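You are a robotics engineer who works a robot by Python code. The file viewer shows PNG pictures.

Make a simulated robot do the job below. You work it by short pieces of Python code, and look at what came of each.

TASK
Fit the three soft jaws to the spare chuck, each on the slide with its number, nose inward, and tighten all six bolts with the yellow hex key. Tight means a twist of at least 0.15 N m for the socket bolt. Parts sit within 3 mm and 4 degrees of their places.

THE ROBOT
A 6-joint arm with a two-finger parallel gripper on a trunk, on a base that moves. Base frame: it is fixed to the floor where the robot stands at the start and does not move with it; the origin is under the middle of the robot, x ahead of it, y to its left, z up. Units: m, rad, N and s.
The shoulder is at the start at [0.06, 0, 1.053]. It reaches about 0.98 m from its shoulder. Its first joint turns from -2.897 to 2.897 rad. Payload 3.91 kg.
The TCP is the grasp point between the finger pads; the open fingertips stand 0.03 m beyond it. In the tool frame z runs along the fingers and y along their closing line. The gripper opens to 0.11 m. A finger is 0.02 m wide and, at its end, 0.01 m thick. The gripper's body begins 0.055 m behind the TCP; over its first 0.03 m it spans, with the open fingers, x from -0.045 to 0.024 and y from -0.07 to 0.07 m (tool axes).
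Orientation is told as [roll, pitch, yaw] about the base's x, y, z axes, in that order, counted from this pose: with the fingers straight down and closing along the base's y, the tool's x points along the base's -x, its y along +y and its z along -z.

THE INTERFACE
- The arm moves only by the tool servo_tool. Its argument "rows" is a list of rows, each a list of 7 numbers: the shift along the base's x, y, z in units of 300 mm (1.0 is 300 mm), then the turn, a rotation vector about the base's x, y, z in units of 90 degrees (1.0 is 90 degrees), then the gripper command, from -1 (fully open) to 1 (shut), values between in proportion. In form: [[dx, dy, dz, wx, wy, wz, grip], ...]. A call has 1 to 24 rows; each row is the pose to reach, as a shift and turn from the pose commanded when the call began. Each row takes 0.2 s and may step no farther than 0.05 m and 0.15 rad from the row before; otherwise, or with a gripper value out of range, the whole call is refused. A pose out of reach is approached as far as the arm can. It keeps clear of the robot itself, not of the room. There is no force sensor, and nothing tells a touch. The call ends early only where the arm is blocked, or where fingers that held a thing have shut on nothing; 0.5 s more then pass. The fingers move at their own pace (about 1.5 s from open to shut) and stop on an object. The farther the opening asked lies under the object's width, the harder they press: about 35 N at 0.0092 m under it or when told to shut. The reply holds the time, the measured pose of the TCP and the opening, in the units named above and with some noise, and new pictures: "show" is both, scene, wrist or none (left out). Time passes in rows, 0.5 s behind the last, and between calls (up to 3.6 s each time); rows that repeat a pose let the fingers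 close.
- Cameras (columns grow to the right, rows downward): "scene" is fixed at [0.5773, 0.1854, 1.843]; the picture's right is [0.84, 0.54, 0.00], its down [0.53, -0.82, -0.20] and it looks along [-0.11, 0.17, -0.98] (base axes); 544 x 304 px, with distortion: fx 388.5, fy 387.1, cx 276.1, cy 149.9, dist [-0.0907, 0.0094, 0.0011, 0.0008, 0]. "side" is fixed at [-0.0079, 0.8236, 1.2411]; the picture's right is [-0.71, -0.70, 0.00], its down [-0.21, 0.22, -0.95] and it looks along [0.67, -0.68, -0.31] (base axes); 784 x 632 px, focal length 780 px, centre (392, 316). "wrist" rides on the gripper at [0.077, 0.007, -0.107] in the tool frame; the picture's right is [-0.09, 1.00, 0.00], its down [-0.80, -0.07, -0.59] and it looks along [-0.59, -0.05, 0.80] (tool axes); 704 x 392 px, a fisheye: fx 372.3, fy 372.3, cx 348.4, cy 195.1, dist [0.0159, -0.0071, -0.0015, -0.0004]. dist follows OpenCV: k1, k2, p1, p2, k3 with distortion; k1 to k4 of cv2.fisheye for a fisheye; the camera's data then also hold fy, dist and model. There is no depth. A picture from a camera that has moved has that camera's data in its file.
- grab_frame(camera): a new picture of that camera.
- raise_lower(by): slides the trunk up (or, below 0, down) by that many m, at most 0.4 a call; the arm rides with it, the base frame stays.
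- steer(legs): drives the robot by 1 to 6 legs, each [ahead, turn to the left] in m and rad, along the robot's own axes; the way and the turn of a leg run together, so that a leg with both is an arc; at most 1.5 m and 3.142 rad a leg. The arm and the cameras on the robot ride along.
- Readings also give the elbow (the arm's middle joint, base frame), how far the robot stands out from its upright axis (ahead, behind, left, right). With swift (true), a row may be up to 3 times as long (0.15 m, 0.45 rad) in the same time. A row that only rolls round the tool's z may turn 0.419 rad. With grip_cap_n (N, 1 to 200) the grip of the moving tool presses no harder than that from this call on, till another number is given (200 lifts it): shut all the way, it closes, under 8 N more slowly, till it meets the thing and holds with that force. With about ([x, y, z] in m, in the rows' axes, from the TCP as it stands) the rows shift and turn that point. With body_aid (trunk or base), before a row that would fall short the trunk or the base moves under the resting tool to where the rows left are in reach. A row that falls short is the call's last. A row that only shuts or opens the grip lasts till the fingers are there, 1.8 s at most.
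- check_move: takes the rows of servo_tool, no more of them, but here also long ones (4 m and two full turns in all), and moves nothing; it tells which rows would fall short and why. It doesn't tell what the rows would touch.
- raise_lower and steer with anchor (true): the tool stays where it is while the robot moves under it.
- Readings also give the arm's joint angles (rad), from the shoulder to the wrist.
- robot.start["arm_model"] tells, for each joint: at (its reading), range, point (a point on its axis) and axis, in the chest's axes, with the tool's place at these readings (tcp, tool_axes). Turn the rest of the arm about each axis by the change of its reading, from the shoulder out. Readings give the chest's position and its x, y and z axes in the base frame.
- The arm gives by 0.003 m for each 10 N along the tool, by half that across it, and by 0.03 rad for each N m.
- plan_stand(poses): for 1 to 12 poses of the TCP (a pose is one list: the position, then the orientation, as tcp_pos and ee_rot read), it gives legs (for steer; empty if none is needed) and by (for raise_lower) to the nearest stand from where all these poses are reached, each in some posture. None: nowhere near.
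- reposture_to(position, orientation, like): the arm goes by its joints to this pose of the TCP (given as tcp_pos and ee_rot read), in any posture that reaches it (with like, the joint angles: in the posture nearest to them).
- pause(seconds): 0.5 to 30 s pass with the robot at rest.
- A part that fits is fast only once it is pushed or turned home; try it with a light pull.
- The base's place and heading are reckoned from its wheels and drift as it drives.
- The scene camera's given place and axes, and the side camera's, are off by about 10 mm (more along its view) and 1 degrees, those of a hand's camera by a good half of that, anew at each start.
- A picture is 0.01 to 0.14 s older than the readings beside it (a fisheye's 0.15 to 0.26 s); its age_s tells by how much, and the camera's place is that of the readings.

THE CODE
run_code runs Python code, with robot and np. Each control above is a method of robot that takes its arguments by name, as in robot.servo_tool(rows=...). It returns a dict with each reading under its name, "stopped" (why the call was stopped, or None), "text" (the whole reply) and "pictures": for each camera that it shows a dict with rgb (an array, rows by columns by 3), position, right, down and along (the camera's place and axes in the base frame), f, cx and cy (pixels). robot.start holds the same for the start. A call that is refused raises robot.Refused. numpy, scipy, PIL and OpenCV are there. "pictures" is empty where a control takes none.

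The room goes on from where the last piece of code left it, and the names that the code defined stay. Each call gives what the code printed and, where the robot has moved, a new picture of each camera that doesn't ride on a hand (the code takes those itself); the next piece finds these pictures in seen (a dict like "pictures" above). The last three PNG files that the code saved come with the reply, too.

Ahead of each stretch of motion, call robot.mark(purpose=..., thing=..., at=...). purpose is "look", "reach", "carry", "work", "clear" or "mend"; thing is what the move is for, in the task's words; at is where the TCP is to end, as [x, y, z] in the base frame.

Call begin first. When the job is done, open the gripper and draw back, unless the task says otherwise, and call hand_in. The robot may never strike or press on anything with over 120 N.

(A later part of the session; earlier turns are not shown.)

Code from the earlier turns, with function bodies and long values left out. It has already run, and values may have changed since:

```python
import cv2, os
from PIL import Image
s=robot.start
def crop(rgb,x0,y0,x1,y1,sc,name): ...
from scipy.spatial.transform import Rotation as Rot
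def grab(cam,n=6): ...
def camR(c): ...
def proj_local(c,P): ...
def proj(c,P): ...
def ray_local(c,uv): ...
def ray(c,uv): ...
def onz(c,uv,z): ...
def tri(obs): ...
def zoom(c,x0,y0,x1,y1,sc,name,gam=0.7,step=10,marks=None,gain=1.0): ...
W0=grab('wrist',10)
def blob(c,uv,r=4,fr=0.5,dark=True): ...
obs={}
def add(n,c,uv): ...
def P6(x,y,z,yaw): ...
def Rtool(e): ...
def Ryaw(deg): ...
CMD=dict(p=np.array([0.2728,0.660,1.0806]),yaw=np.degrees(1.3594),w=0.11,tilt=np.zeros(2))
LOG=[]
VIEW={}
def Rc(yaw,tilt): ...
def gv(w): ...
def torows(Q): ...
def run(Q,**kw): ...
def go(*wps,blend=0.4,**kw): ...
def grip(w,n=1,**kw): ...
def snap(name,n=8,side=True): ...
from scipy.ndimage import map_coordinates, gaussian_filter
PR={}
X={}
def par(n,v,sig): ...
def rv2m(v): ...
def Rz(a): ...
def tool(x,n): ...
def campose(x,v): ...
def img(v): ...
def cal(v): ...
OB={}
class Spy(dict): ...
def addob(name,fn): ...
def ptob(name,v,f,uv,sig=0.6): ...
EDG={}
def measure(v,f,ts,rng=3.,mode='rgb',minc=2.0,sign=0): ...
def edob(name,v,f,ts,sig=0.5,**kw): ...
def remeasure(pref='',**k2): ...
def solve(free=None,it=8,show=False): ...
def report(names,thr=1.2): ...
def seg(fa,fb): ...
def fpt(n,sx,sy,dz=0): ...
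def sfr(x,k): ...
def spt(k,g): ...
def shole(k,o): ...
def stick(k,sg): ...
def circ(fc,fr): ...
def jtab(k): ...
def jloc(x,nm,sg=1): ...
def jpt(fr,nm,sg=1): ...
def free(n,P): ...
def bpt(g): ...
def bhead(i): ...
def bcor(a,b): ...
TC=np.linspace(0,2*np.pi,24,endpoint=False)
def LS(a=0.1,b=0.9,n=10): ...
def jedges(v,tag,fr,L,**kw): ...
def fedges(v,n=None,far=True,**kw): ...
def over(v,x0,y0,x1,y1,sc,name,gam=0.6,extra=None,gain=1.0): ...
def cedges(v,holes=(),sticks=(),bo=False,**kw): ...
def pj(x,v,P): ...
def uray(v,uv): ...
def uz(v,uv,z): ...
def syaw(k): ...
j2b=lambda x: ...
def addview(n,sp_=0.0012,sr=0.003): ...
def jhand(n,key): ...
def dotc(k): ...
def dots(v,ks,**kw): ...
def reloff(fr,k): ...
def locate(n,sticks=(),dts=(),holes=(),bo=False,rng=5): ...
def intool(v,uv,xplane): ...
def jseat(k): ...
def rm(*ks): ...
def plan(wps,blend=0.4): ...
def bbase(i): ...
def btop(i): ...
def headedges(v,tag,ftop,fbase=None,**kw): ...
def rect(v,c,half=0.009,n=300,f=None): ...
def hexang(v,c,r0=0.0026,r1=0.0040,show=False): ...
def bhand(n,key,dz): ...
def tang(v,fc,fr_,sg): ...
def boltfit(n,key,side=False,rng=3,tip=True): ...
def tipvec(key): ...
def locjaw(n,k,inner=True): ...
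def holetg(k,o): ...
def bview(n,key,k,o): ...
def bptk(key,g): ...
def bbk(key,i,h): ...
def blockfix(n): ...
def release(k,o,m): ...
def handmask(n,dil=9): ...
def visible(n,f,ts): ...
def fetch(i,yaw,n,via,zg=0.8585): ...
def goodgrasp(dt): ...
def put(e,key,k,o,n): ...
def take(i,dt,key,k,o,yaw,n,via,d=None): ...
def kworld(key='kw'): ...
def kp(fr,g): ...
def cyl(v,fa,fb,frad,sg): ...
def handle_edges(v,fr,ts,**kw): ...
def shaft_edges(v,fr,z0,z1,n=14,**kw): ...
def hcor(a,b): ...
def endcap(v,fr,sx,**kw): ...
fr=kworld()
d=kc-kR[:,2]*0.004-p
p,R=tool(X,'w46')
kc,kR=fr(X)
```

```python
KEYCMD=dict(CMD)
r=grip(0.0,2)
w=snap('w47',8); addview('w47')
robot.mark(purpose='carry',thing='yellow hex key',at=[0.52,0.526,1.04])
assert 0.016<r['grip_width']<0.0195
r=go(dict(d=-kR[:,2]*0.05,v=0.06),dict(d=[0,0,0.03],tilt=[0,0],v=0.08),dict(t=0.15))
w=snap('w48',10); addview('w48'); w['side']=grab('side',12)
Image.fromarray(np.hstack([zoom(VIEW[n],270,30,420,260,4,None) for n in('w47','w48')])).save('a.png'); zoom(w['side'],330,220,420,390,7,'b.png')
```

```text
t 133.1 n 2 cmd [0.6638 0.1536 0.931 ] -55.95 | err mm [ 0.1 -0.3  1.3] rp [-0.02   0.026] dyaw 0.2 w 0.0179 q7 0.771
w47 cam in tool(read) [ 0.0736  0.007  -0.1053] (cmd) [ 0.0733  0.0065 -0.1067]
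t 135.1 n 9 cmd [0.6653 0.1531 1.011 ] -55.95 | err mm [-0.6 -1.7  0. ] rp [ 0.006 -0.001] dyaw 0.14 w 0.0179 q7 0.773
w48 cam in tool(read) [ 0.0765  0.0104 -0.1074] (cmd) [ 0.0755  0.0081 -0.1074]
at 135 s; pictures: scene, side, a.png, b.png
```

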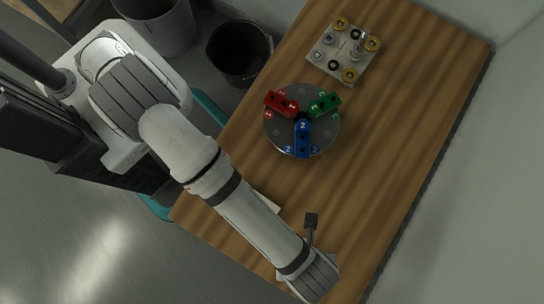

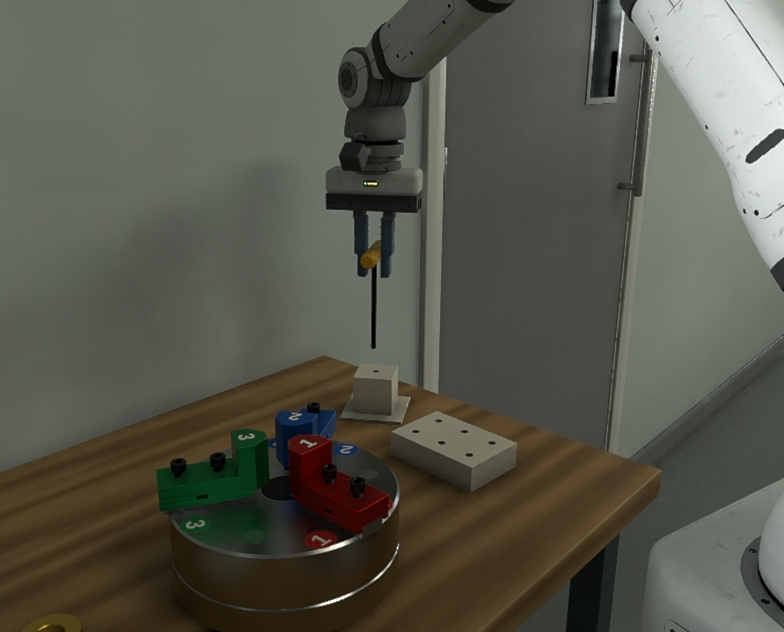

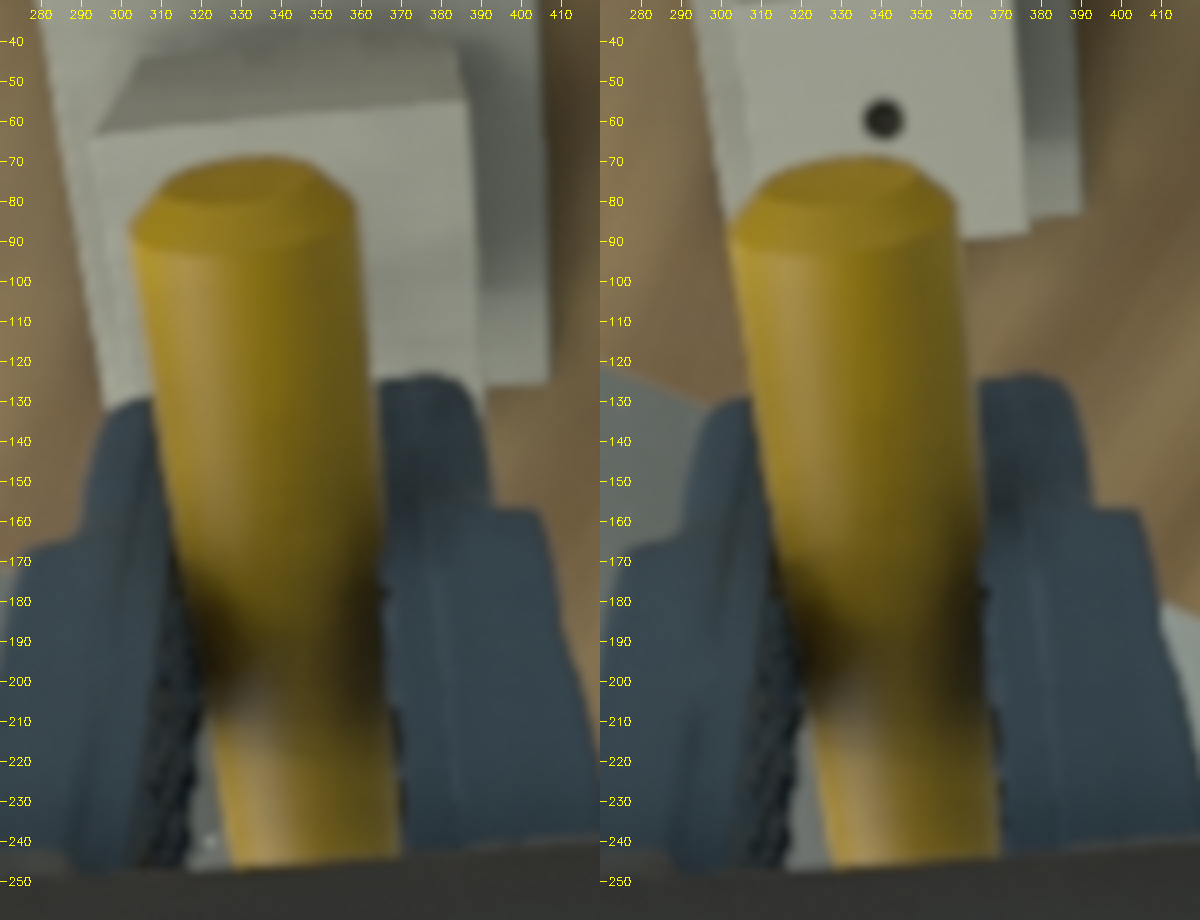

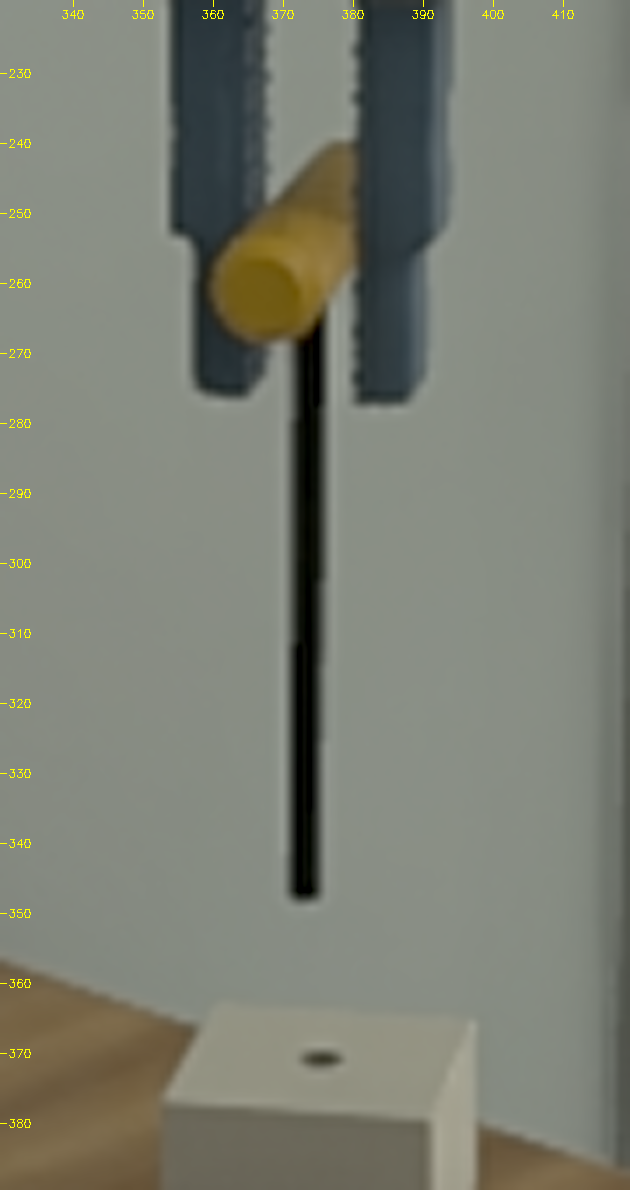

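```python
KH={'key':'kh0'}
par('kh0',[0.0003,0,0.0034,0,0,0],[.001,.0003,.001,.03,.01,.005])
def khand(n,key=None):
    key=key or KH['key']
    def fr(x):
        p,R=tool(x,n); h=x[key]; return p+R@h[:3],R@rv2m(h[3:])
    return fr
def ktip(n,key=None): return kp(khand(n,key),lambda x:[0,0,x['ks'][3]])
def ktipvec(key=None): h=X[key or KH['key']]; return h[:3]+rv2m(h[3:])[:,2]*X['ks'][3]
n='w48'; fr=khand(n); X['ks'][3]=0.122
ptob('hole',n,lambda x:x['hold'][:3],blob(VIEW[n],(340.5,59.5),8),0.4); ptob('hole','sd:'+n,lambda x:x['hold'][:3],blob(VIEW[n]['side'],(375.5,370.7),5),0.4)
solve(['tp_'+n])
ptob('tip','sd:'+n,ktip(n),(373.0,347.7),0.4); ptob('ke1','sd:'+n,kp(fr,lambda x:[x['ks'][1],0,0]),(367.3,261.3),0.5)
solve(['tp_'+n,'kh0','ks'])
for rng in(4,2):
    handle_edges(n,fr,LS(.08,.35,10),rng=rng); endcap(n,fr,1,rng=rng); shaft_edges('sd:'+n,fr,0.035,0.118,20,rng=2)
    edob('ho1',n,seg(hcor(-1,1),hcor(1,1)),LS(),0.5,rng=rng)
    solve(['tp_'+n,'kh0','ks','hold'])
report(['tp_'+n,'kh0','ks','hold'],2.3); print(ktipvec()*1000)
print(uz(n,[(335.3,59.5),(345.7,59.5)],X['hold'][2]))
# hex flats of the shaft, from the earlier close pictures
for v in('w39','w42'):
    kc,kR=kworld()(X); e=kc+kR[:,2]*0.055-campose(X,v)[0]; nn=np.cross(kR[:,2],e); nn/=np.linalg.norm(nn); ss=np.linspace(-.005,.005,21)
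    I=np.mean([map_coordinates(VIEW[v]['f32'].mean(2),pj(X,v,kc+kR[:,2]*z+np.outer(ss,nn)).T[::-1],order=3) for z in np.linspace(.046,.056,8)],0)
    print(v,'view dir',np.degrees(np.arctan2(e[1],e[0])).round(1),I.round(0))
```

```text
tp_w48 [ 0.14  1.61  0.02 -0.04  1.78  0.6 ] +- [0.43 0.44 0.71 2.3  2.34 2.88]
kh0 [ 0.18 -0.11  2.13 -9.65  1.72 -3.11] +- [0.19 0.11 0.55 3.06 9.46 3.72]
ks [  9.26  41.88   3.23 124.39] +- [0.03 0.06 0.02 1.09]
hold [ 660.91  154.14  853.86 -968.89] +- [0.09 0.08 0.2  3.06]
bad []
[  0.3975   1.0863 126.5113]
[[0.6576 0.1522 0.8539]
 [0.6643 0.1559 0.8539]]
w39 view dir -57.5 [ 99.  98.  93.  70.  37.  16.  13.   9.   7.   7.   6.   6.   7.  10.  17.  24.  53.  98. 129. 133. 115.]
w42 view dir -46.3 [76. 75. 73. 61. 40. 28. 15.  7.  7.  6.  6.  6.  9. 14. 16. 15. 26. 55. 72. 74. 74.]
at 135 s; pictures: none, as the robot has not moved
```

```python
HH={}  # head top above the jaw
for k in(1,2,3):
    for o in(0,1): HH[(k,o)]=0.0128
def headpos(k,o): return holetg(k,o)+[0,0,HH[(k,o)]]
def tcp_for(tip,yaw): return tip-Ryaw(yaw)@ktipvec()
tg=tcp_for(headpos(3,1),121.5)
r=go(dict(p=[0.64,0.25,1.07],yaw=-5),dict(p=[tg[0],tg[1],1.068],yaw=105),dict(p=tg+[0,0,0.003],yaw=121.5),dict(t=0.15))
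n='k1'; w=snap(n,8); addview(n); w['side']=grab('side',10)
zoom(w,0,0,704,392,2,'a.png',step=50); zoom(w['side'],110,260,260,500,5,'b.png')
```

```text
t 140.2 n 24 cmd [0.5206 0.5261 1.0491] 121.5 | err mm [ 1.  -0.2  0.4] rp [ 0.001 -0.001] dyaw -0.09 w 0.0179 q7 -1.613
k1 cam in tool(read) [ 0.0798  0.0059 -0.1074] (cmd) [ 0.0806  0.0052 -0.1077]
at 140 s; pictures: scene, side, a.png, b.png
```

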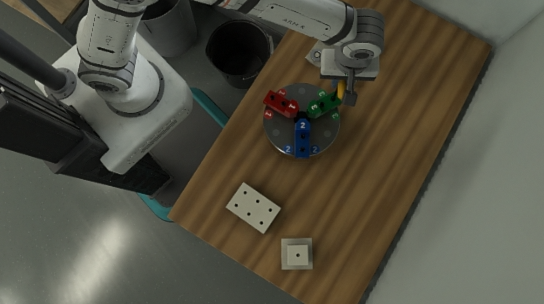

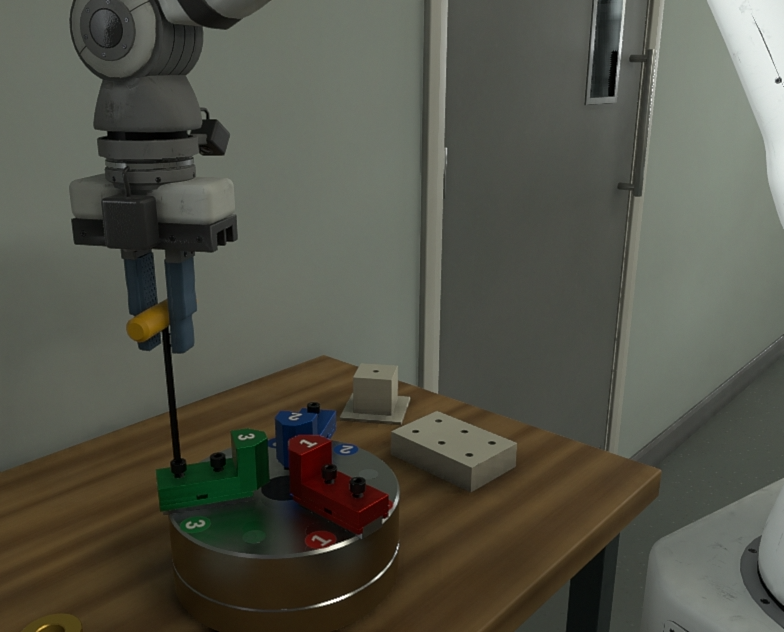

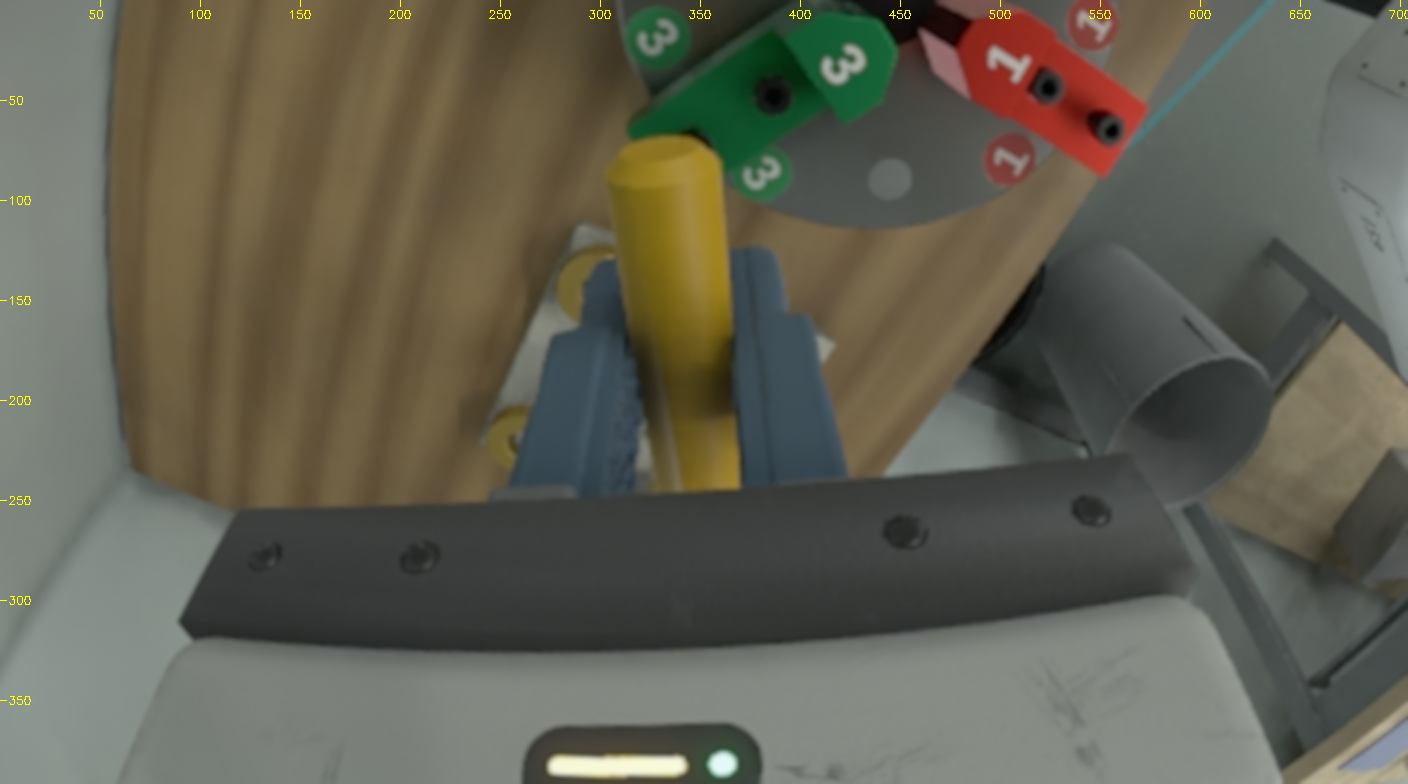

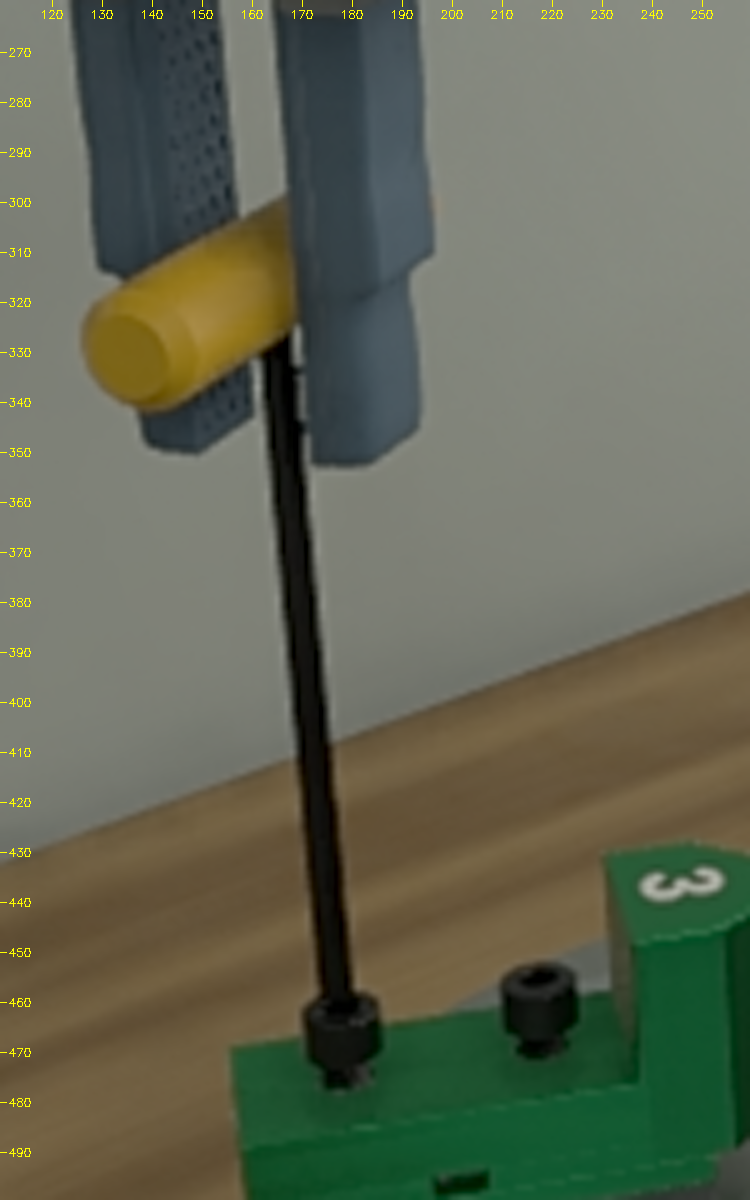

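```python
def hull(m,v,P): cv2.fillConvexPoly(m,cv2.convexHull(pj(X,v,P).round().astype(np.int32)),1)
def keymask(n):
    m=np.zeros((392,704),np.uint8); p,R=khand(n)(X)
    hull(m,n,p+np.array([[x,.0095*np.cos(t),.0095*np.sin(t)] for x in(.041,0,-.04) for t in TC])@R.T); VIEW[n]['extra_mask']=m
def jawmasks(v,shape):
    mb=np.zeros(shape,np.uint8); mn=np.zeros(shape,np.uint8)
    for k in(1,2,3):
        p,R=jseat(k)(X); L=lambda nms,dz=0:np.array([p+R@(jloc(X,a,sg)+[0,0,dz]) for a in nms for sg in(1,-1)])
        hull(mb,v,L(['tail','tailb','wall0','shb'])); hull(mn,v,np.vstack([L(['wall','sh','tip']),L(['wall','sh','tip'],-0.025)])); hull(mb,v,np.vstack([L(['wall','sh','tip']),L(['wall','sh','tip'],-0.041)]))
        for o in(0,1): hull(mn,v,np.vstack([holetg(k,o)+[0,0,h]+.0065*np.c_[np.cos(TC),np.sin(TC),0*TC] for h in(0,HH[(k,o)])]))
    return mb|mn,mn
def vis(v,m,f,ts):
    u=pj(X,v,f(X,ts)).round().astype(int); ok=(u[:,0]>4)&(u[:,0]<m.shape[1]-5)&(u[:,1]>4)&(u[:,1]<m.shape[0]-5)
    ok[ok]&=m[u[ok,1],u[ok,0]]==0; return ts[ok]
def locall(n):
    keymask(n); hm=handmask(n); K=np.ones((7,7),np.uint8)
    for rng in(4,2):
        rm(*[k for k in list(EDG) if k.startswith(n+'/')])
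        mall,mn=jawmasks(n,(392,704)); m1=hm|cv2.dilate(mall,K); m2=hm|cv2.dilate(mn,K); cp=campose(X,n)[0]
        for k in(1,2,3):
            for sg in(1,-1):
                f=circ(stick(k,sg),lambda x:x['chk'][2]); ts=vis(n,m1,f,TC); ts=ts[np.linalg.norm(f(X,ts)[:,:2]-X['ch'][:2],axis=1)<0.095] if len(ts) else ts
                if len(ts)>4: edob('K%d%d'%(k,sg),n,f,ts,0.4,rng=rng)
            f=circ(dotc(k),lambda x:x['dot'][1]); ts=vis(n,m1,f,TC)
            if len(ts)>8: edob('D%d'%k,n,f,ts,0.3,rng=rng,minc=0.8)
            for e in [('tail',1,'tail',-1),('tail',1,'wall0',1),('tail',-1,'wall0',-1),('wall',1,'sh',1),('wall',-1,'sh',-1),('sh',1,'tip',1),('sh',-1,'tip',-1)]:
                f=seg(jpt(jseat(k),*e[:2]),jpt(jseat(k),*e[2:])); A,B=f(X,np.array([0.,1.])); nn=np.cross(B-A,[0,0,1.]); nn*=np.sign(nn@((A+B)/2-jseat(k)(X)[0]))
                if nn@(cp-A)>0: continue
                ts=vis(n,m2 if e[0]=='tail' else hm,f,LS(.15,.85,8 if e[0]=='tail' else 4))
                if len(ts)>2: edob('J%d%s%d%s%d'%((k,)+e),n,f,ts,0.6,rng=rng)
        solve(['tp_'+n],it=4)
    ks=[k for k in OB if k.startswith(n+'/')]
    return len(ks),round(float(np.sqrt(np.mean(np.concatenate([OB[k][0](X) for k in ks])**2))),2)
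def sidekey(n,z1=0.115,key=None):
    v='sd:'+n; fr=khand(n,key); p,R=tool(X,n); m=np.zeros((632,784),np.uint8); hw=X['gw_'+n][0]/2; cp=campose(X,v)[0]
    mf=m.copy()
    for sy in(1,-1):
        P=p+np.array([[x,sy*(hw+y),z] for x in(-.01,.01) for y in(0,.0155) for z in(-.05,.03)])@R.T
        hull(mf,v,P)
        if sy*(R[:,1]@(cp-p))>-0.05: hull(m,v,P)
    K=np.ones((5,5),np.uint8); m=cv2.dilate(m,K); mf=cv2.dilate(mf,K)
    for k in(1,2,3):
        q,Rj=jseat(k)(X); P=np.array([q+Rj@(jloc(X,a,sg)+[0,0,dz]) for a in('wall','sh','tip') for sg in(1,-1) for dz in(0,-.03)])
        if np.linalg.norm(P.mean(0)[:2]-cp[:2])<np.linalg.norm(p[:2]-cp[:2]): t_=np.zeros_like(m); hull(t_,v,P); mf|=cv2.dilate(t_,K)
    for sg in(1,-1):
        f=cyl(v,kp(fr,lambda x:[x['ks'][1],0,0]),kp(fr,lambda x:[-x['ks'][1],0,0]),lambda x:x['ks'][0],sg); ts=vis(v,m,f,np.r_[LS(.06,.42,10),LS(.58,.94,10)])
        if len(ts)>2: edob('kh%d'%sg,v,f,ts,0.4,rng=4)
        f=cyl(v,kp(fr,lambda x:[0,0,0]),kp(fr,lambda x:[0,0,1.]),lambda x:x['ksr'][0],sg); ts=vis(v,mf,f,np.linspace(.03,z1,24))
        if len(ts)>2: edob('ks%d'%sg,v,f,ts,0.25,rng=2.5,mode='lum')
par('ksr',0.003,0.0003)
def keyhand(n,key=None):
    fr=khand(n,key); handle_edges(n,fr,LS(.08,.35,10),rng=4); endcap(n,fr,1,rng=4)
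print(locall('k1')); sidekey('k1'); keyhand('k1')
print('wrist only: head - tip',(headpos(3,1)-ktip('k1')(X))*1000)
ptob('ke','sd:k1',kp(khand('k1'),lambda x:[-x['ks'][1],0,0]),(135.3,330.5),0.5)
solve(['tp_k1','kh0','tp_w48','ks','ksr']); report(['tp_k1','kh0','ks','ksr'],2.3); print(ktipvec()*1000)
print('head - tip',(headpos(3,1)-ktip('k1')(X))*1000)
print({k:round(float(np.sqrt(np.mean(fn(X)**2))),1) for k,(fn,u) in OB.items() if 'tp_k1' in u})
ring=lambda c,r_:c+r_*np.c_[np.cos(TC),np.sin(TC),0*TC]
over('k1',290,0,590,130,5,'a.png',extra=np.vstack([ring(headpos(k,o),.0064) for k in(1,3) for o in(0,1)]))
over('sd:k1',150,430,240,490,14,'b.png',extra=np.vstack([ring(headpos(3,o),.0064) for o in(0,1)]+[ring(ktip('k1')(X),.003)[::2]]))
```

```text
(13, 0.52)
wrist only: head - tip [-0.6012  0.5933 -2.2337]
tp_k1 [-0.08 -0.14 -1.28 -1.97  2.95  1.97] +- [0.26 0.21 0.3  1.3  1.68 1.01]
kh0 [ 0.61  0.17  1.1  -5.58 -5.45 -3.41] +- [0.12 0.08 0.29 2.48 4.32 2.94]
ks [  9.34  41.89   3.23 125.15] +- [0.03 0.06 0.02 0.83]
ksr [2.76] +- [0.06]
bad [('w48/kh1', 2.4)]
[ -0.0717   0.8669 126.2447]
head - tip [-0.4802  0.0319 -2.3492]
{'k1/K11': 0.9, 'k1/K1-1': 0.8, 'k1/J1tail1tail-1': 0.2, 'k1/J1tail1wall01': 0.4, 'k1/J1tail-1wall0-1': 0.2, 'k1/J1wall1sh1': 0.4, 'k1/J1wall-1sh-1': 0.2, 'k1/K31': 0.5, 'k1/K3-1': 0.6, 'k1/D3': 0.2, 'k1/J3tail1wall01': 0.4, 'k1/J3wall1sh1': 0.4, 'k1/J3sh1tip1': 0.7, 'sd:k1/kh1': 1.8, 'sd:k1/ks1': 0.2, 'sd:k1/kh-1': 0.5, 'sd:k1/ks-1': 0.2, 'k1/kh1': 1.1, 'k1/kh-1': 2.0, 'k1/kc1': 0.8, 'sd:k1/ke': 0.4}
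at 140 s; pictures: a.png, b.png
```

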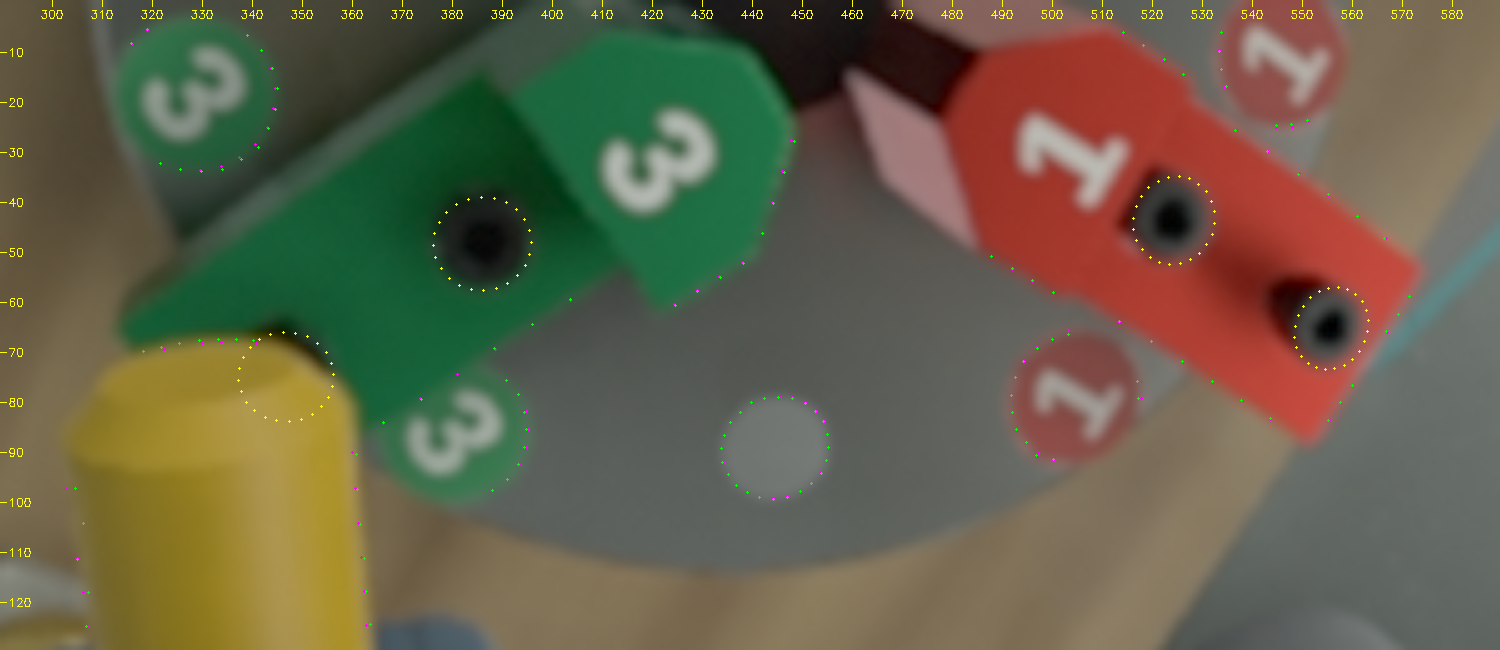

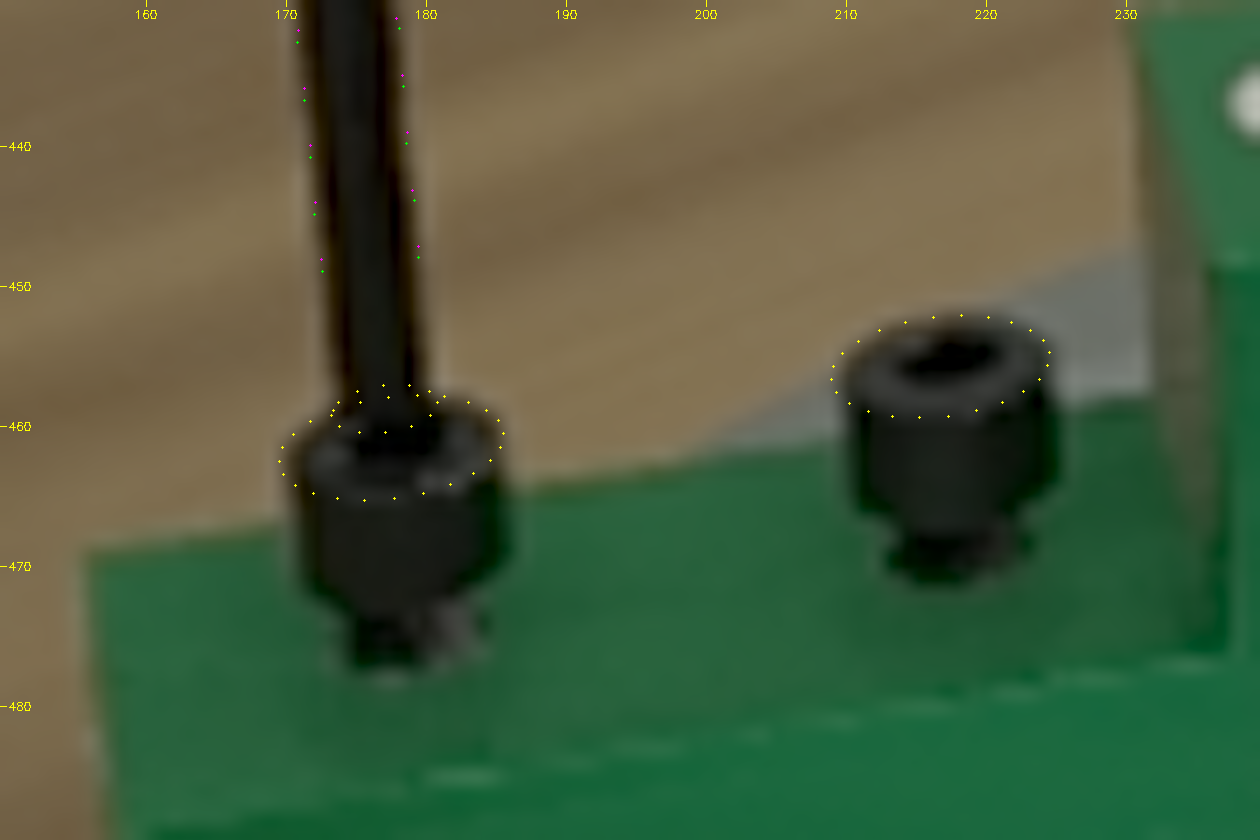

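```python
KN=[1]
def klook(k,o,pic=True,nw=5,ns=6):
    KN[0]+=1; n='k%d'%KN[0]
    w=grab('wrist',nw); w['cmd']=dict(CMD); w['rd']=LOG[-1][1]; VIEW[n]=w; w['side']=grab('side',ns); addview(n); w['bolt']=(k,o)
    q=locall(n); e0=headpos(k,o)-ktip(n)(X)
    # slip check of the handle in the hand picture
    a=VIEW['k1']['f32'][60:130,295:372]; b=w['f32'][60:130,295:372]
    def ym(z): return ((z[...,0]-z[...,2])/(z[...,0]+z[...,2]+1)>0.55)&(z[...,1]>0.62*z[...,0])
    m=ym(b); top=np.mean([np.argmax(m[:,j]) for j in range(30,46)])+60; mid=np.mean([np.nonzero(m[i])[0].mean() for i in range(35,60) if m[i].any()])+295
    sidekey(n,0.108); solve(['tp_'+n],it=4); remeasure('sd:'+n+'/',rng=2); solve(['tp_'+n],it=4)
    t=ktip(n)(X); e=headpos(k,o)-t; ax=khand(n)(X)[1][:,2]
    print(n,q,'head-tip wrist',(e0*1000).round(2),'both',(e*1000).round(2),'tip over jaw %.2f'%((t[2]-holetg(k,o)[2])*1000),'tcp-cmd',((tool(X,n)[0]-CMD['p'])*1000).round(2),'lean',(ax[:2]*1000).round(1),'handle px %.1f %.1f'%(top,mid))
    if pic:
        u=pj(X,'sd',headpos(k,o))[0].astype(int)
        w['pic']=over('sd:'+n,u[0]-22,u[1]-22,u[0]+22,u[1]+28,12,None,gam=.5,extra=ring(t,.003)[::3])
        Image.fromarray(w['pic']).save('b.png')
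    return n,e
tg=CMD['p']+[-0.0006,-0.0002,-0.0065]
robot.mark(purpose='work',thing='socket bolt',at=[float(v) for v in tg])
r=go(dict(d=[-0.0006,-0.0002,-0.001],t=0.2),dict(d=[0,0,-0.0055],v=0.012),dict(t=0.15),blend=0.2)
n,e=klook(3,1)
```

```text
t 141.5 n 6 cmd [0.52   0.5259 1.0426] 121.5 | err mm [-0.3 -0.5  0.7] rp [-0.001 -0.001] dyaw -0.15 w 0.0179 q7 -1.611
k2 (13, 0.51) head-tip wrist [0.04 0.33 3.07] both [0.31 0.17 3.96] tip over jaw 8.84 tcp-cmd [ 0.62 -0.22 -0.73] lean [-9.7 -0.4] handle px 68.0 334.1
at 142 s; pictures: scene, side, b.png
```

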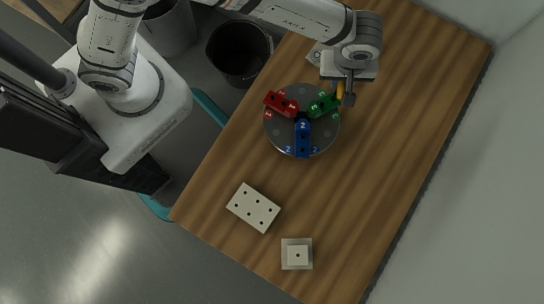

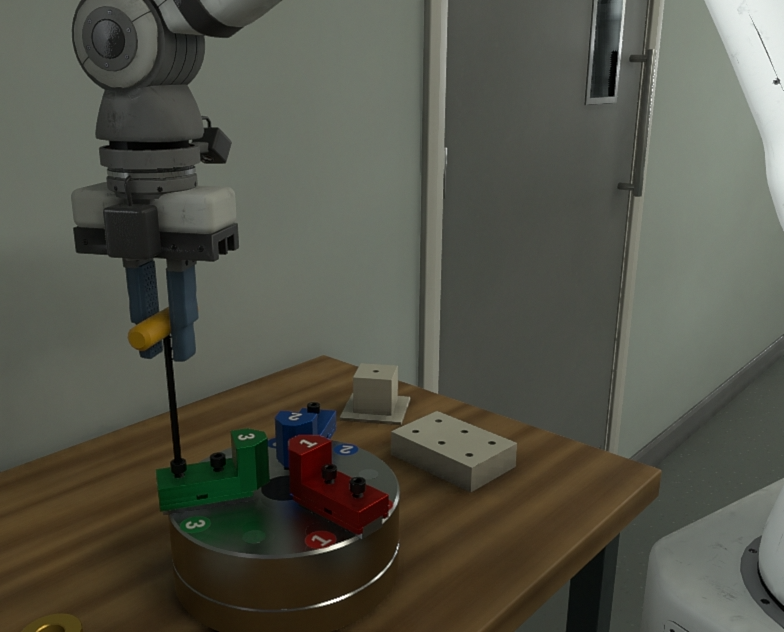

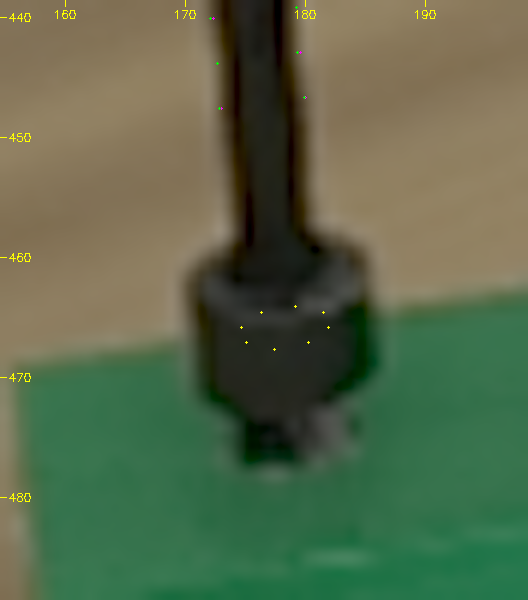

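```python
def cur(): return np.r_[CMD['p'],CMD['yaw'],CMD['w'],CMD['tilt']]
def rollrows(a,dy,step=22.,slow_end=0):
    n=int(np.ceil(abs(dy)/step))+1; wts=np.ones(n); wts[0]=wts[-1]=0.5
    f=np.cumsum(wts)/wts.sum(); Q=np.tile(a,(n,1)); Q[:,3]+=dy*f; return Q,f
a=cur(); a1=a.copy(); a1[2]-=0.0013; a2=a.copy(); a2[2]-=0.0025
Q,f=rollrows(a2,-260,16)
v0=Ryaw(a[3])@ktipvec()
Qc=Q.copy()
for i in range(len(Q)): Qc[i,:3]+=v0-Ryaw(Q[i,3])@ktipvec()+[0,0,-0.0009*f[i]]
try:
    r=run(np.vstack([a1,a2,Qc,Qc[-1]])); MIX=True
except robot.Refused as ex:
    print('refused',ex); MIX=False
if MIX: n,e=klook(3,1)
```

```text
t 145.9 n 21 cmd [0.5187 0.5262 1.0392] -138.5 | err mm [ 1.1 -0.4  2.9] rp [0.002 0.003] dyaw 0.02 w 0.0179 q7 2.929
k3 (5, 1.38) head-tip wrist [-2.75 -2.23  1.37] both [-2.63 -1.93  2.33] tip over jaw 10.47 tcp-cmd [2.85 1.52 4.3 ] lean [ 3.1 -7.1] handle px 69.5 333.5
at 146 s; pictures: scene, side, b.png
```

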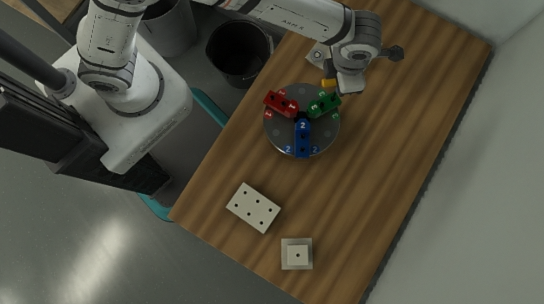

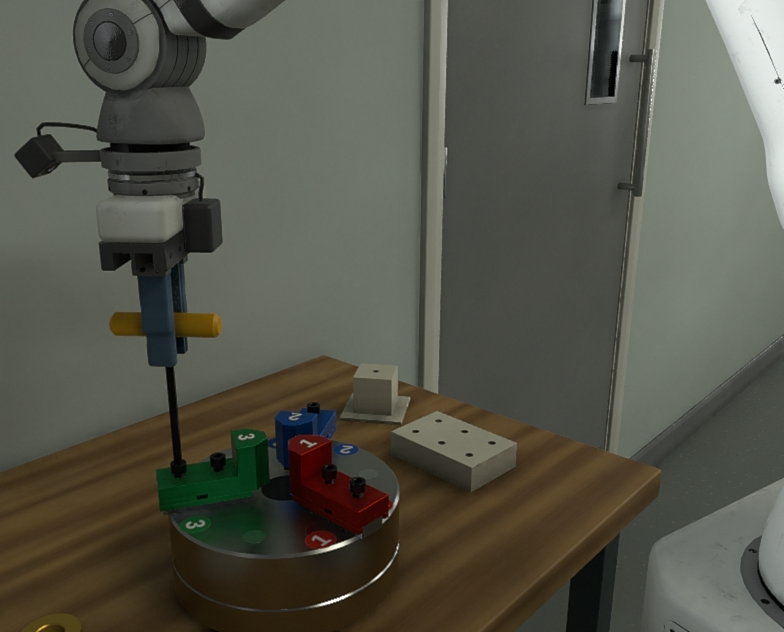

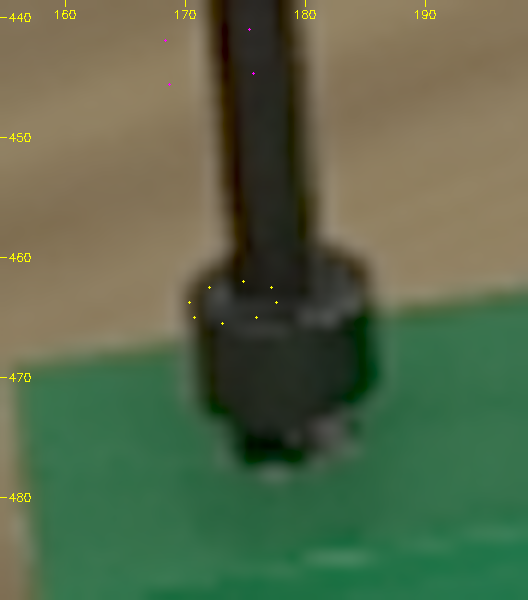

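```python
def sideends(n):
    v='sd:'+n; fr=khand(n); p,R=fr(X); d=campose(X,v)[0]-p; d/=np.linalg.norm(d); c=R[:,0]@d
    for sx in(1,-1):
        if sx*c>-0.62 and abs(c)<0.72: endcap(v,fr,sx,rng=4)
def kfit(n):
    X['tp_'+n][:]=0
    rm(*[k for k in list(EDG) if k.startswith(n+'/') or k.startswith('sd:'+n+'/')])
    sidekey(n,0.108); sideends(n); solve(['tp_'+n],it=4); sidekey(n,0.108); remeasure('sd:'+n+'/',rng=2); solve(['tp_'+n],it=4)
    return locall(n)
print(kfit('k3')); n='k3'
print({k:round(float(np.sqrt(np.mean(fn(X)**2))),1) for k,(fn,u) in OB.items() if 'tp_k3' in u}); print(X['tp_k3'],(headpos(3,1)-ktip(n)(X))*1000)
over('k3',150,0,550,260,3.5,'a.png'); over('sd:k3',100,290,260,490,6,'b.png')
Image.fromarray(np.hstack([zoom(VIEW[m]['side'],160,445,200,490,12,None,gam=.5) for m in('w45','k2','k3')])).save('c.png')
```

```text
(4, 1.93)
{'sd:k3/kh1': 0.4, 'sd:k3/ks1': 1.6, 'sd:k3/kh-1': 0.3, 'sd:k3/ks-1': 0.5, 'sd:k3/kc1': 0.2, 'sd:k3/kc-1': 0.1, 'k3/K21': 2.6, 'k3/D2': 2.5, 'k3/J2wall-1sh-1': 2.0, 'k3/K3-1': 0.8}
[-0.0003 -0.0011 -0.002   0.0074 -0.0009  0.0028] [-0.705   0.0242  5.7772]
at 146 s; pictures: a.png, b.png, c.png
```

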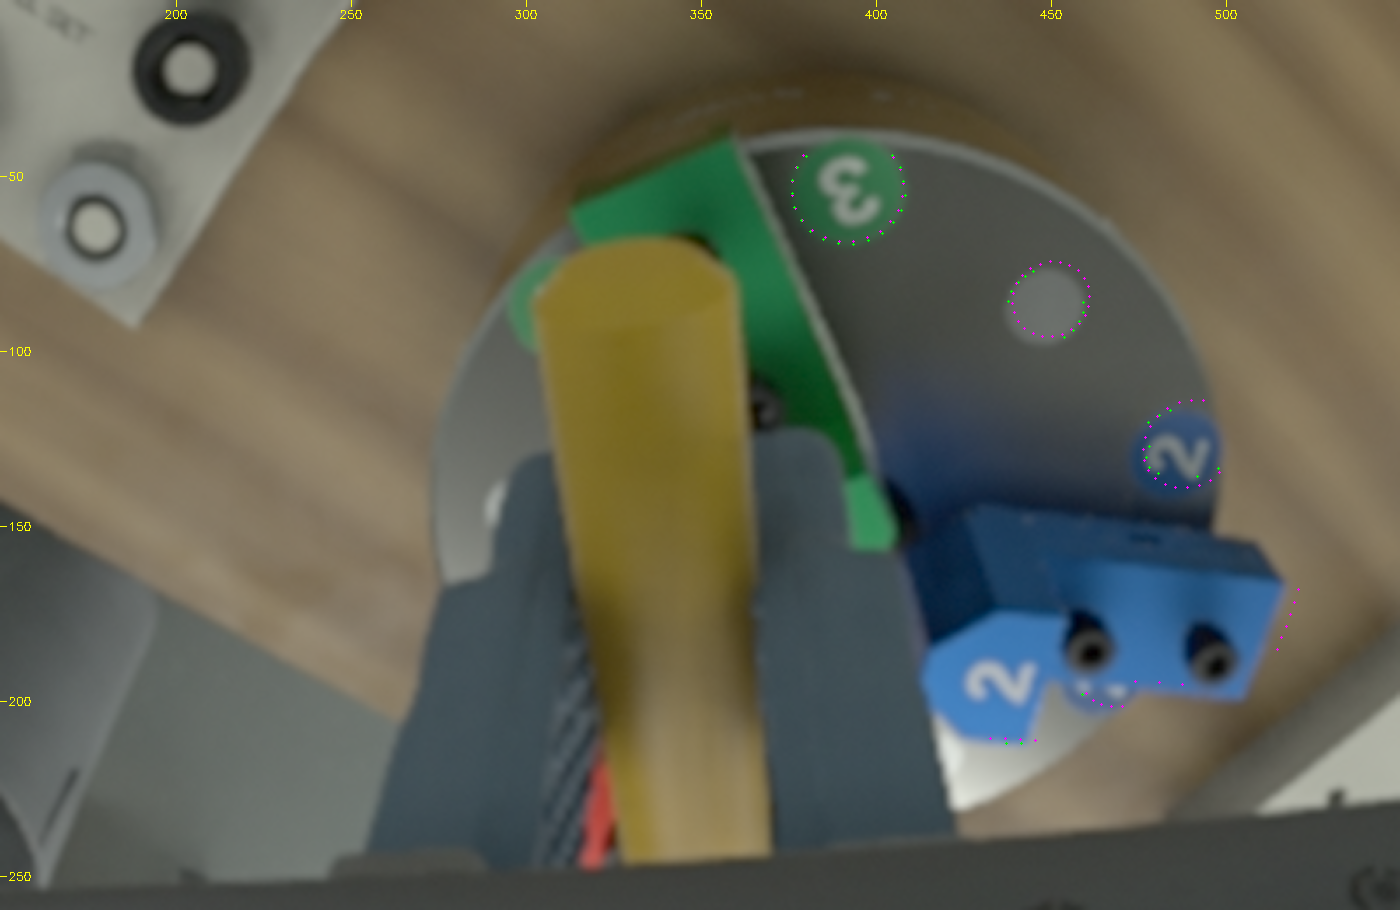

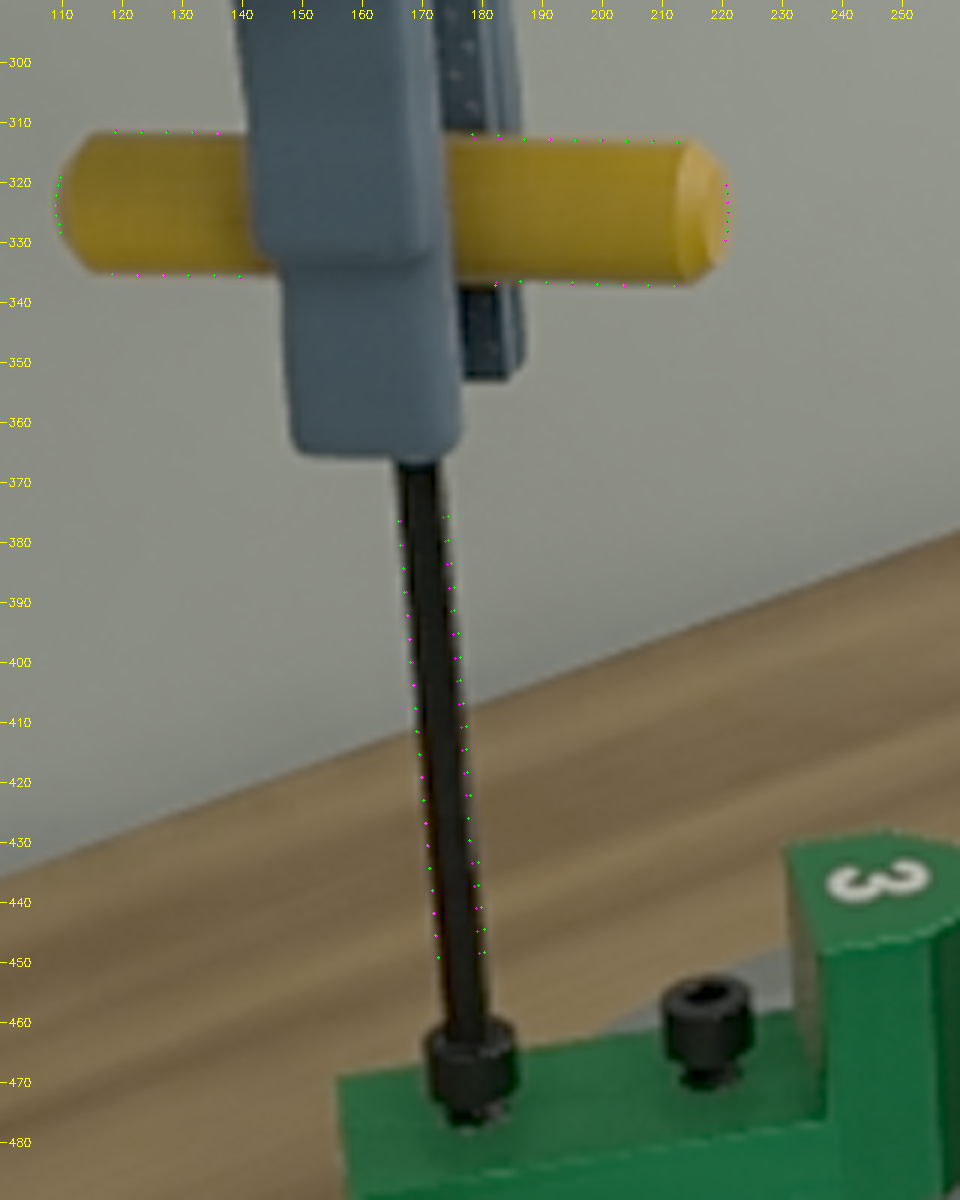

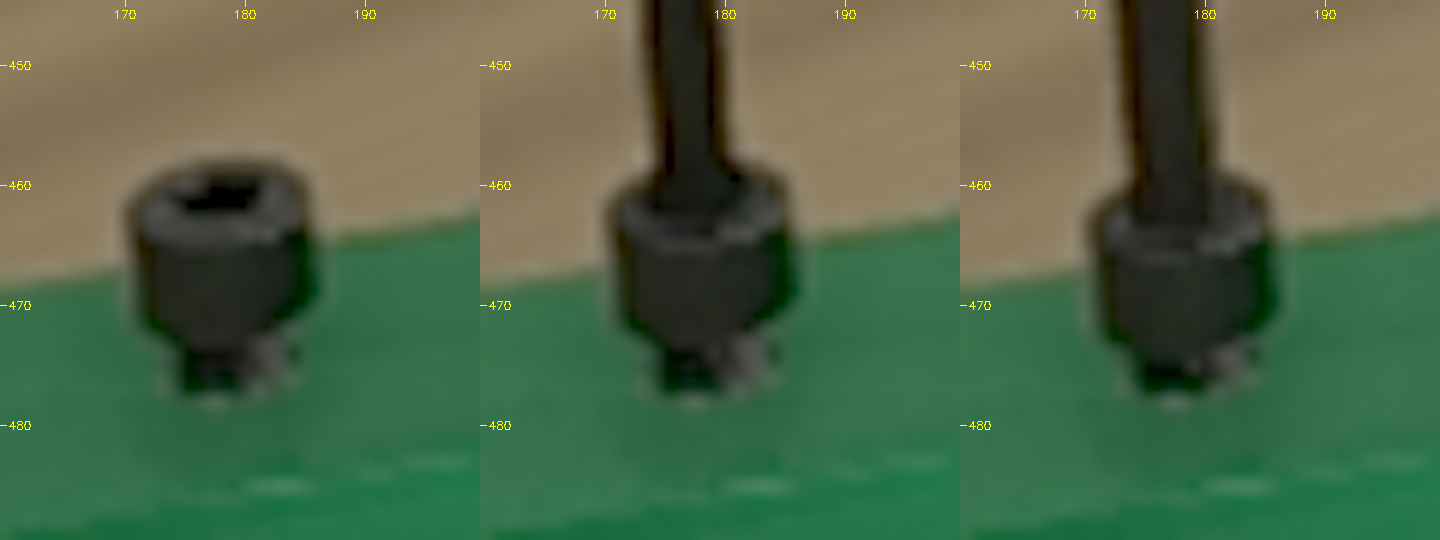

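```python
def yawsearch(n):
    keymask(n); m1=handmask(n)|cv2.dilate(jawmasks(n,(392,704))[0],np.ones((7,7),np.uint8)); P=[]
    for k in(1,2,3):
        for f in [circ(stick(k,sg),lambda x:x['chk'][2]) for sg in(1,-1)]+[circ(dotc(k),lambda x:x['dot'][1])]:
            ts=vis(n,m1,f,TC)
            if len(ts): P.append(f(X,ts))
        for e in [('tail',1,'tail',-1),('tail',1,'wall0',1),('tail',-1,'wall0',-1)]:
            f=seg(jpt(jseat(k),*e[:2]),jpt(jseat(k),*e[2:])); ts=vis(n,handmask(n),f,LS())
            if len(ts): P.append(f(X,ts))
    P=np.vstack(P); a=VIEW[n]['f32']
    G=np.sqrt(sum(gaussian_filter(a[...,c],1.3,order=o_)**2 for c in range(3) for o_ in((0,1),(1,0)))); G=np.minimum(G,8)
    best=[]
    for y in np.linspace(-.06,.06,31):
        X['tp_'+n][5]=y; u=pj(X,n,P); best.append((map_coordinates(G,[u[:,1],u[:,0]],order=1,mode='nearest').mean(),y))
    X['tp_'+n][5]=PR['tp_'+n][0][5]=max(best)[1]; PR['tp_'+n][1][5]=0.008
def kfit(n):
    X['tp_'+n][:]=0; PR['tp_'+n][0][:]=0
    rm(*[k for k in list(EDG) if k.startswith(n+'/') or k.startswith('sd:'+n+'/')])
    sidekey(n,0.108); sideends(n); solve(['tp_'+n],it=4); sidekey(n,0.108); remeasure('sd:'+n+'/',rng=2); solve(['tp_'+n],it=4)
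    yawsearch(n)
    return locall(n)
def klook(k,o,pic=True,nw=5,ns=6):
    KN[0]+=1; n='k%d'%KN[0]
    w=grab('wrist',nw); w['cmd']=dict(CMD); w['rd']=LOG[-1][1]; VIEW[n]=w; w['side']=grab('side',ns); addview(n); w['bolt']=(k,o)
    q=kfit(n); b=w['f32'][60:130,295:372]
    m=((b[...,0]-b[...,2])/(b[...,0]+b[...,2]+1)>0.45)&(b[...,1]>0.62*b[...,0])
    f=khand(n); t=ktip(n)(X); e=headpos(k,o)-t; ax=f(X)[1][:,2]
    keyhand(n); sl=[float(np.mean(OB[n+'/'+kk][0](X))) if n+'/'+kk in OB else np.nan for kk in('kh1','kh-1','kc1')]; rm(n+'/kh1',n+'/kh-1',n+'/kc1')
    print(' ',n,q,'head-tip',(e*1000).round(2),'tip over jaw %.2f'%((t[2]-holetg(k,o)[2])*1000),'tcp-cmd',((tool(X,n)[0]-CMD['p'])*1000).round(2),'lean',(ax[:2]*1000).round(1),'dyaw %.2f'%np.degrees(X['tp_'+n][5]),'slip',np.round(sl,1))
    w['tipz']=t[2]-holetg(k,o)[2]
    if pic:
        u=pj(X,'sd',holetg(k,o)+[0,0,0.012])[0].astype(int)
        w['pic']=over('sd:'+n,u[0]-22,u[1]-22,u[0]+22,u[1]+28,10,None,gam=.5,extra=ring(t,.003)[::3])
        PICS.append(w['pic']); Image.fromarray(np.hstack(PICS[-4:])).save('b.png')
    return n,e
PICS=[]
print(kfit('k3'),X['tp_k3']); kfit('k2')
def insocket(n,k,o): addob('sock/'+n,lambda x:(ktip(n,'kh0')(x)[:2]-shole(k,o)(x)[:2])/0.0003)
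insocket('k2',3,1); insocket('k3',3,1)
solve(['kh0','tp_k1','tp_k2','tp_k3','tp_w48']); print(ktipvec()*1000,X['kh0'])
HH[(3,1)]=0.0119
def rewind(k,o,dy=303.,lift=0.009):
    a=cur(); a1=a.copy(); a1[2]+=lift*0.35; a1[3]+=2; a2=a1.copy(); a2[2]=a[2]+lift*0.85; a3=a2.copy(); a3[2]=a[2]+lift
    Q,f=rollrows(a3,dy-2,23.5); v0=Ryaw(a[3])@ktipvec()
    for i in range(len(Q)): Q[i,:3]+=v0-Ryaw(Q[i,3])@ktipvec()
    return run(np.vstack([a1,a2,a3,Q,Q[-1]]))
r=rewind(3,1); n,e=klook(3,1)
```

```text
(7, 0.53) [-0.0014 -0.0004 -0.0015  0.0001 -0.0065  0.0377]
[  0.037    0.7162 126.8205] [ 0.0004  0.      0.0017 -0.0054 -0.0031 -0.0006]
t 149.9 n 18 cmd [0.5193 0.5264 1.0482] 164.5 | err mm [ 0.4 -0.9  0.7] rp [ 0.003 -0.001] dyaw -0.12 w 0.0179 q7 -2.356
  k4 (16, 0.69) head-tip [ 0.73  0.87 -3.02] tip over jaw 14.92 tcp-cmd [-0.02 -0.87  0.33] lean [-4.7 -8.3] dyaw -0.05 slip [ 1.7  1.3 -0.8]
at 150 s; pictures: scene, side, b.png
```

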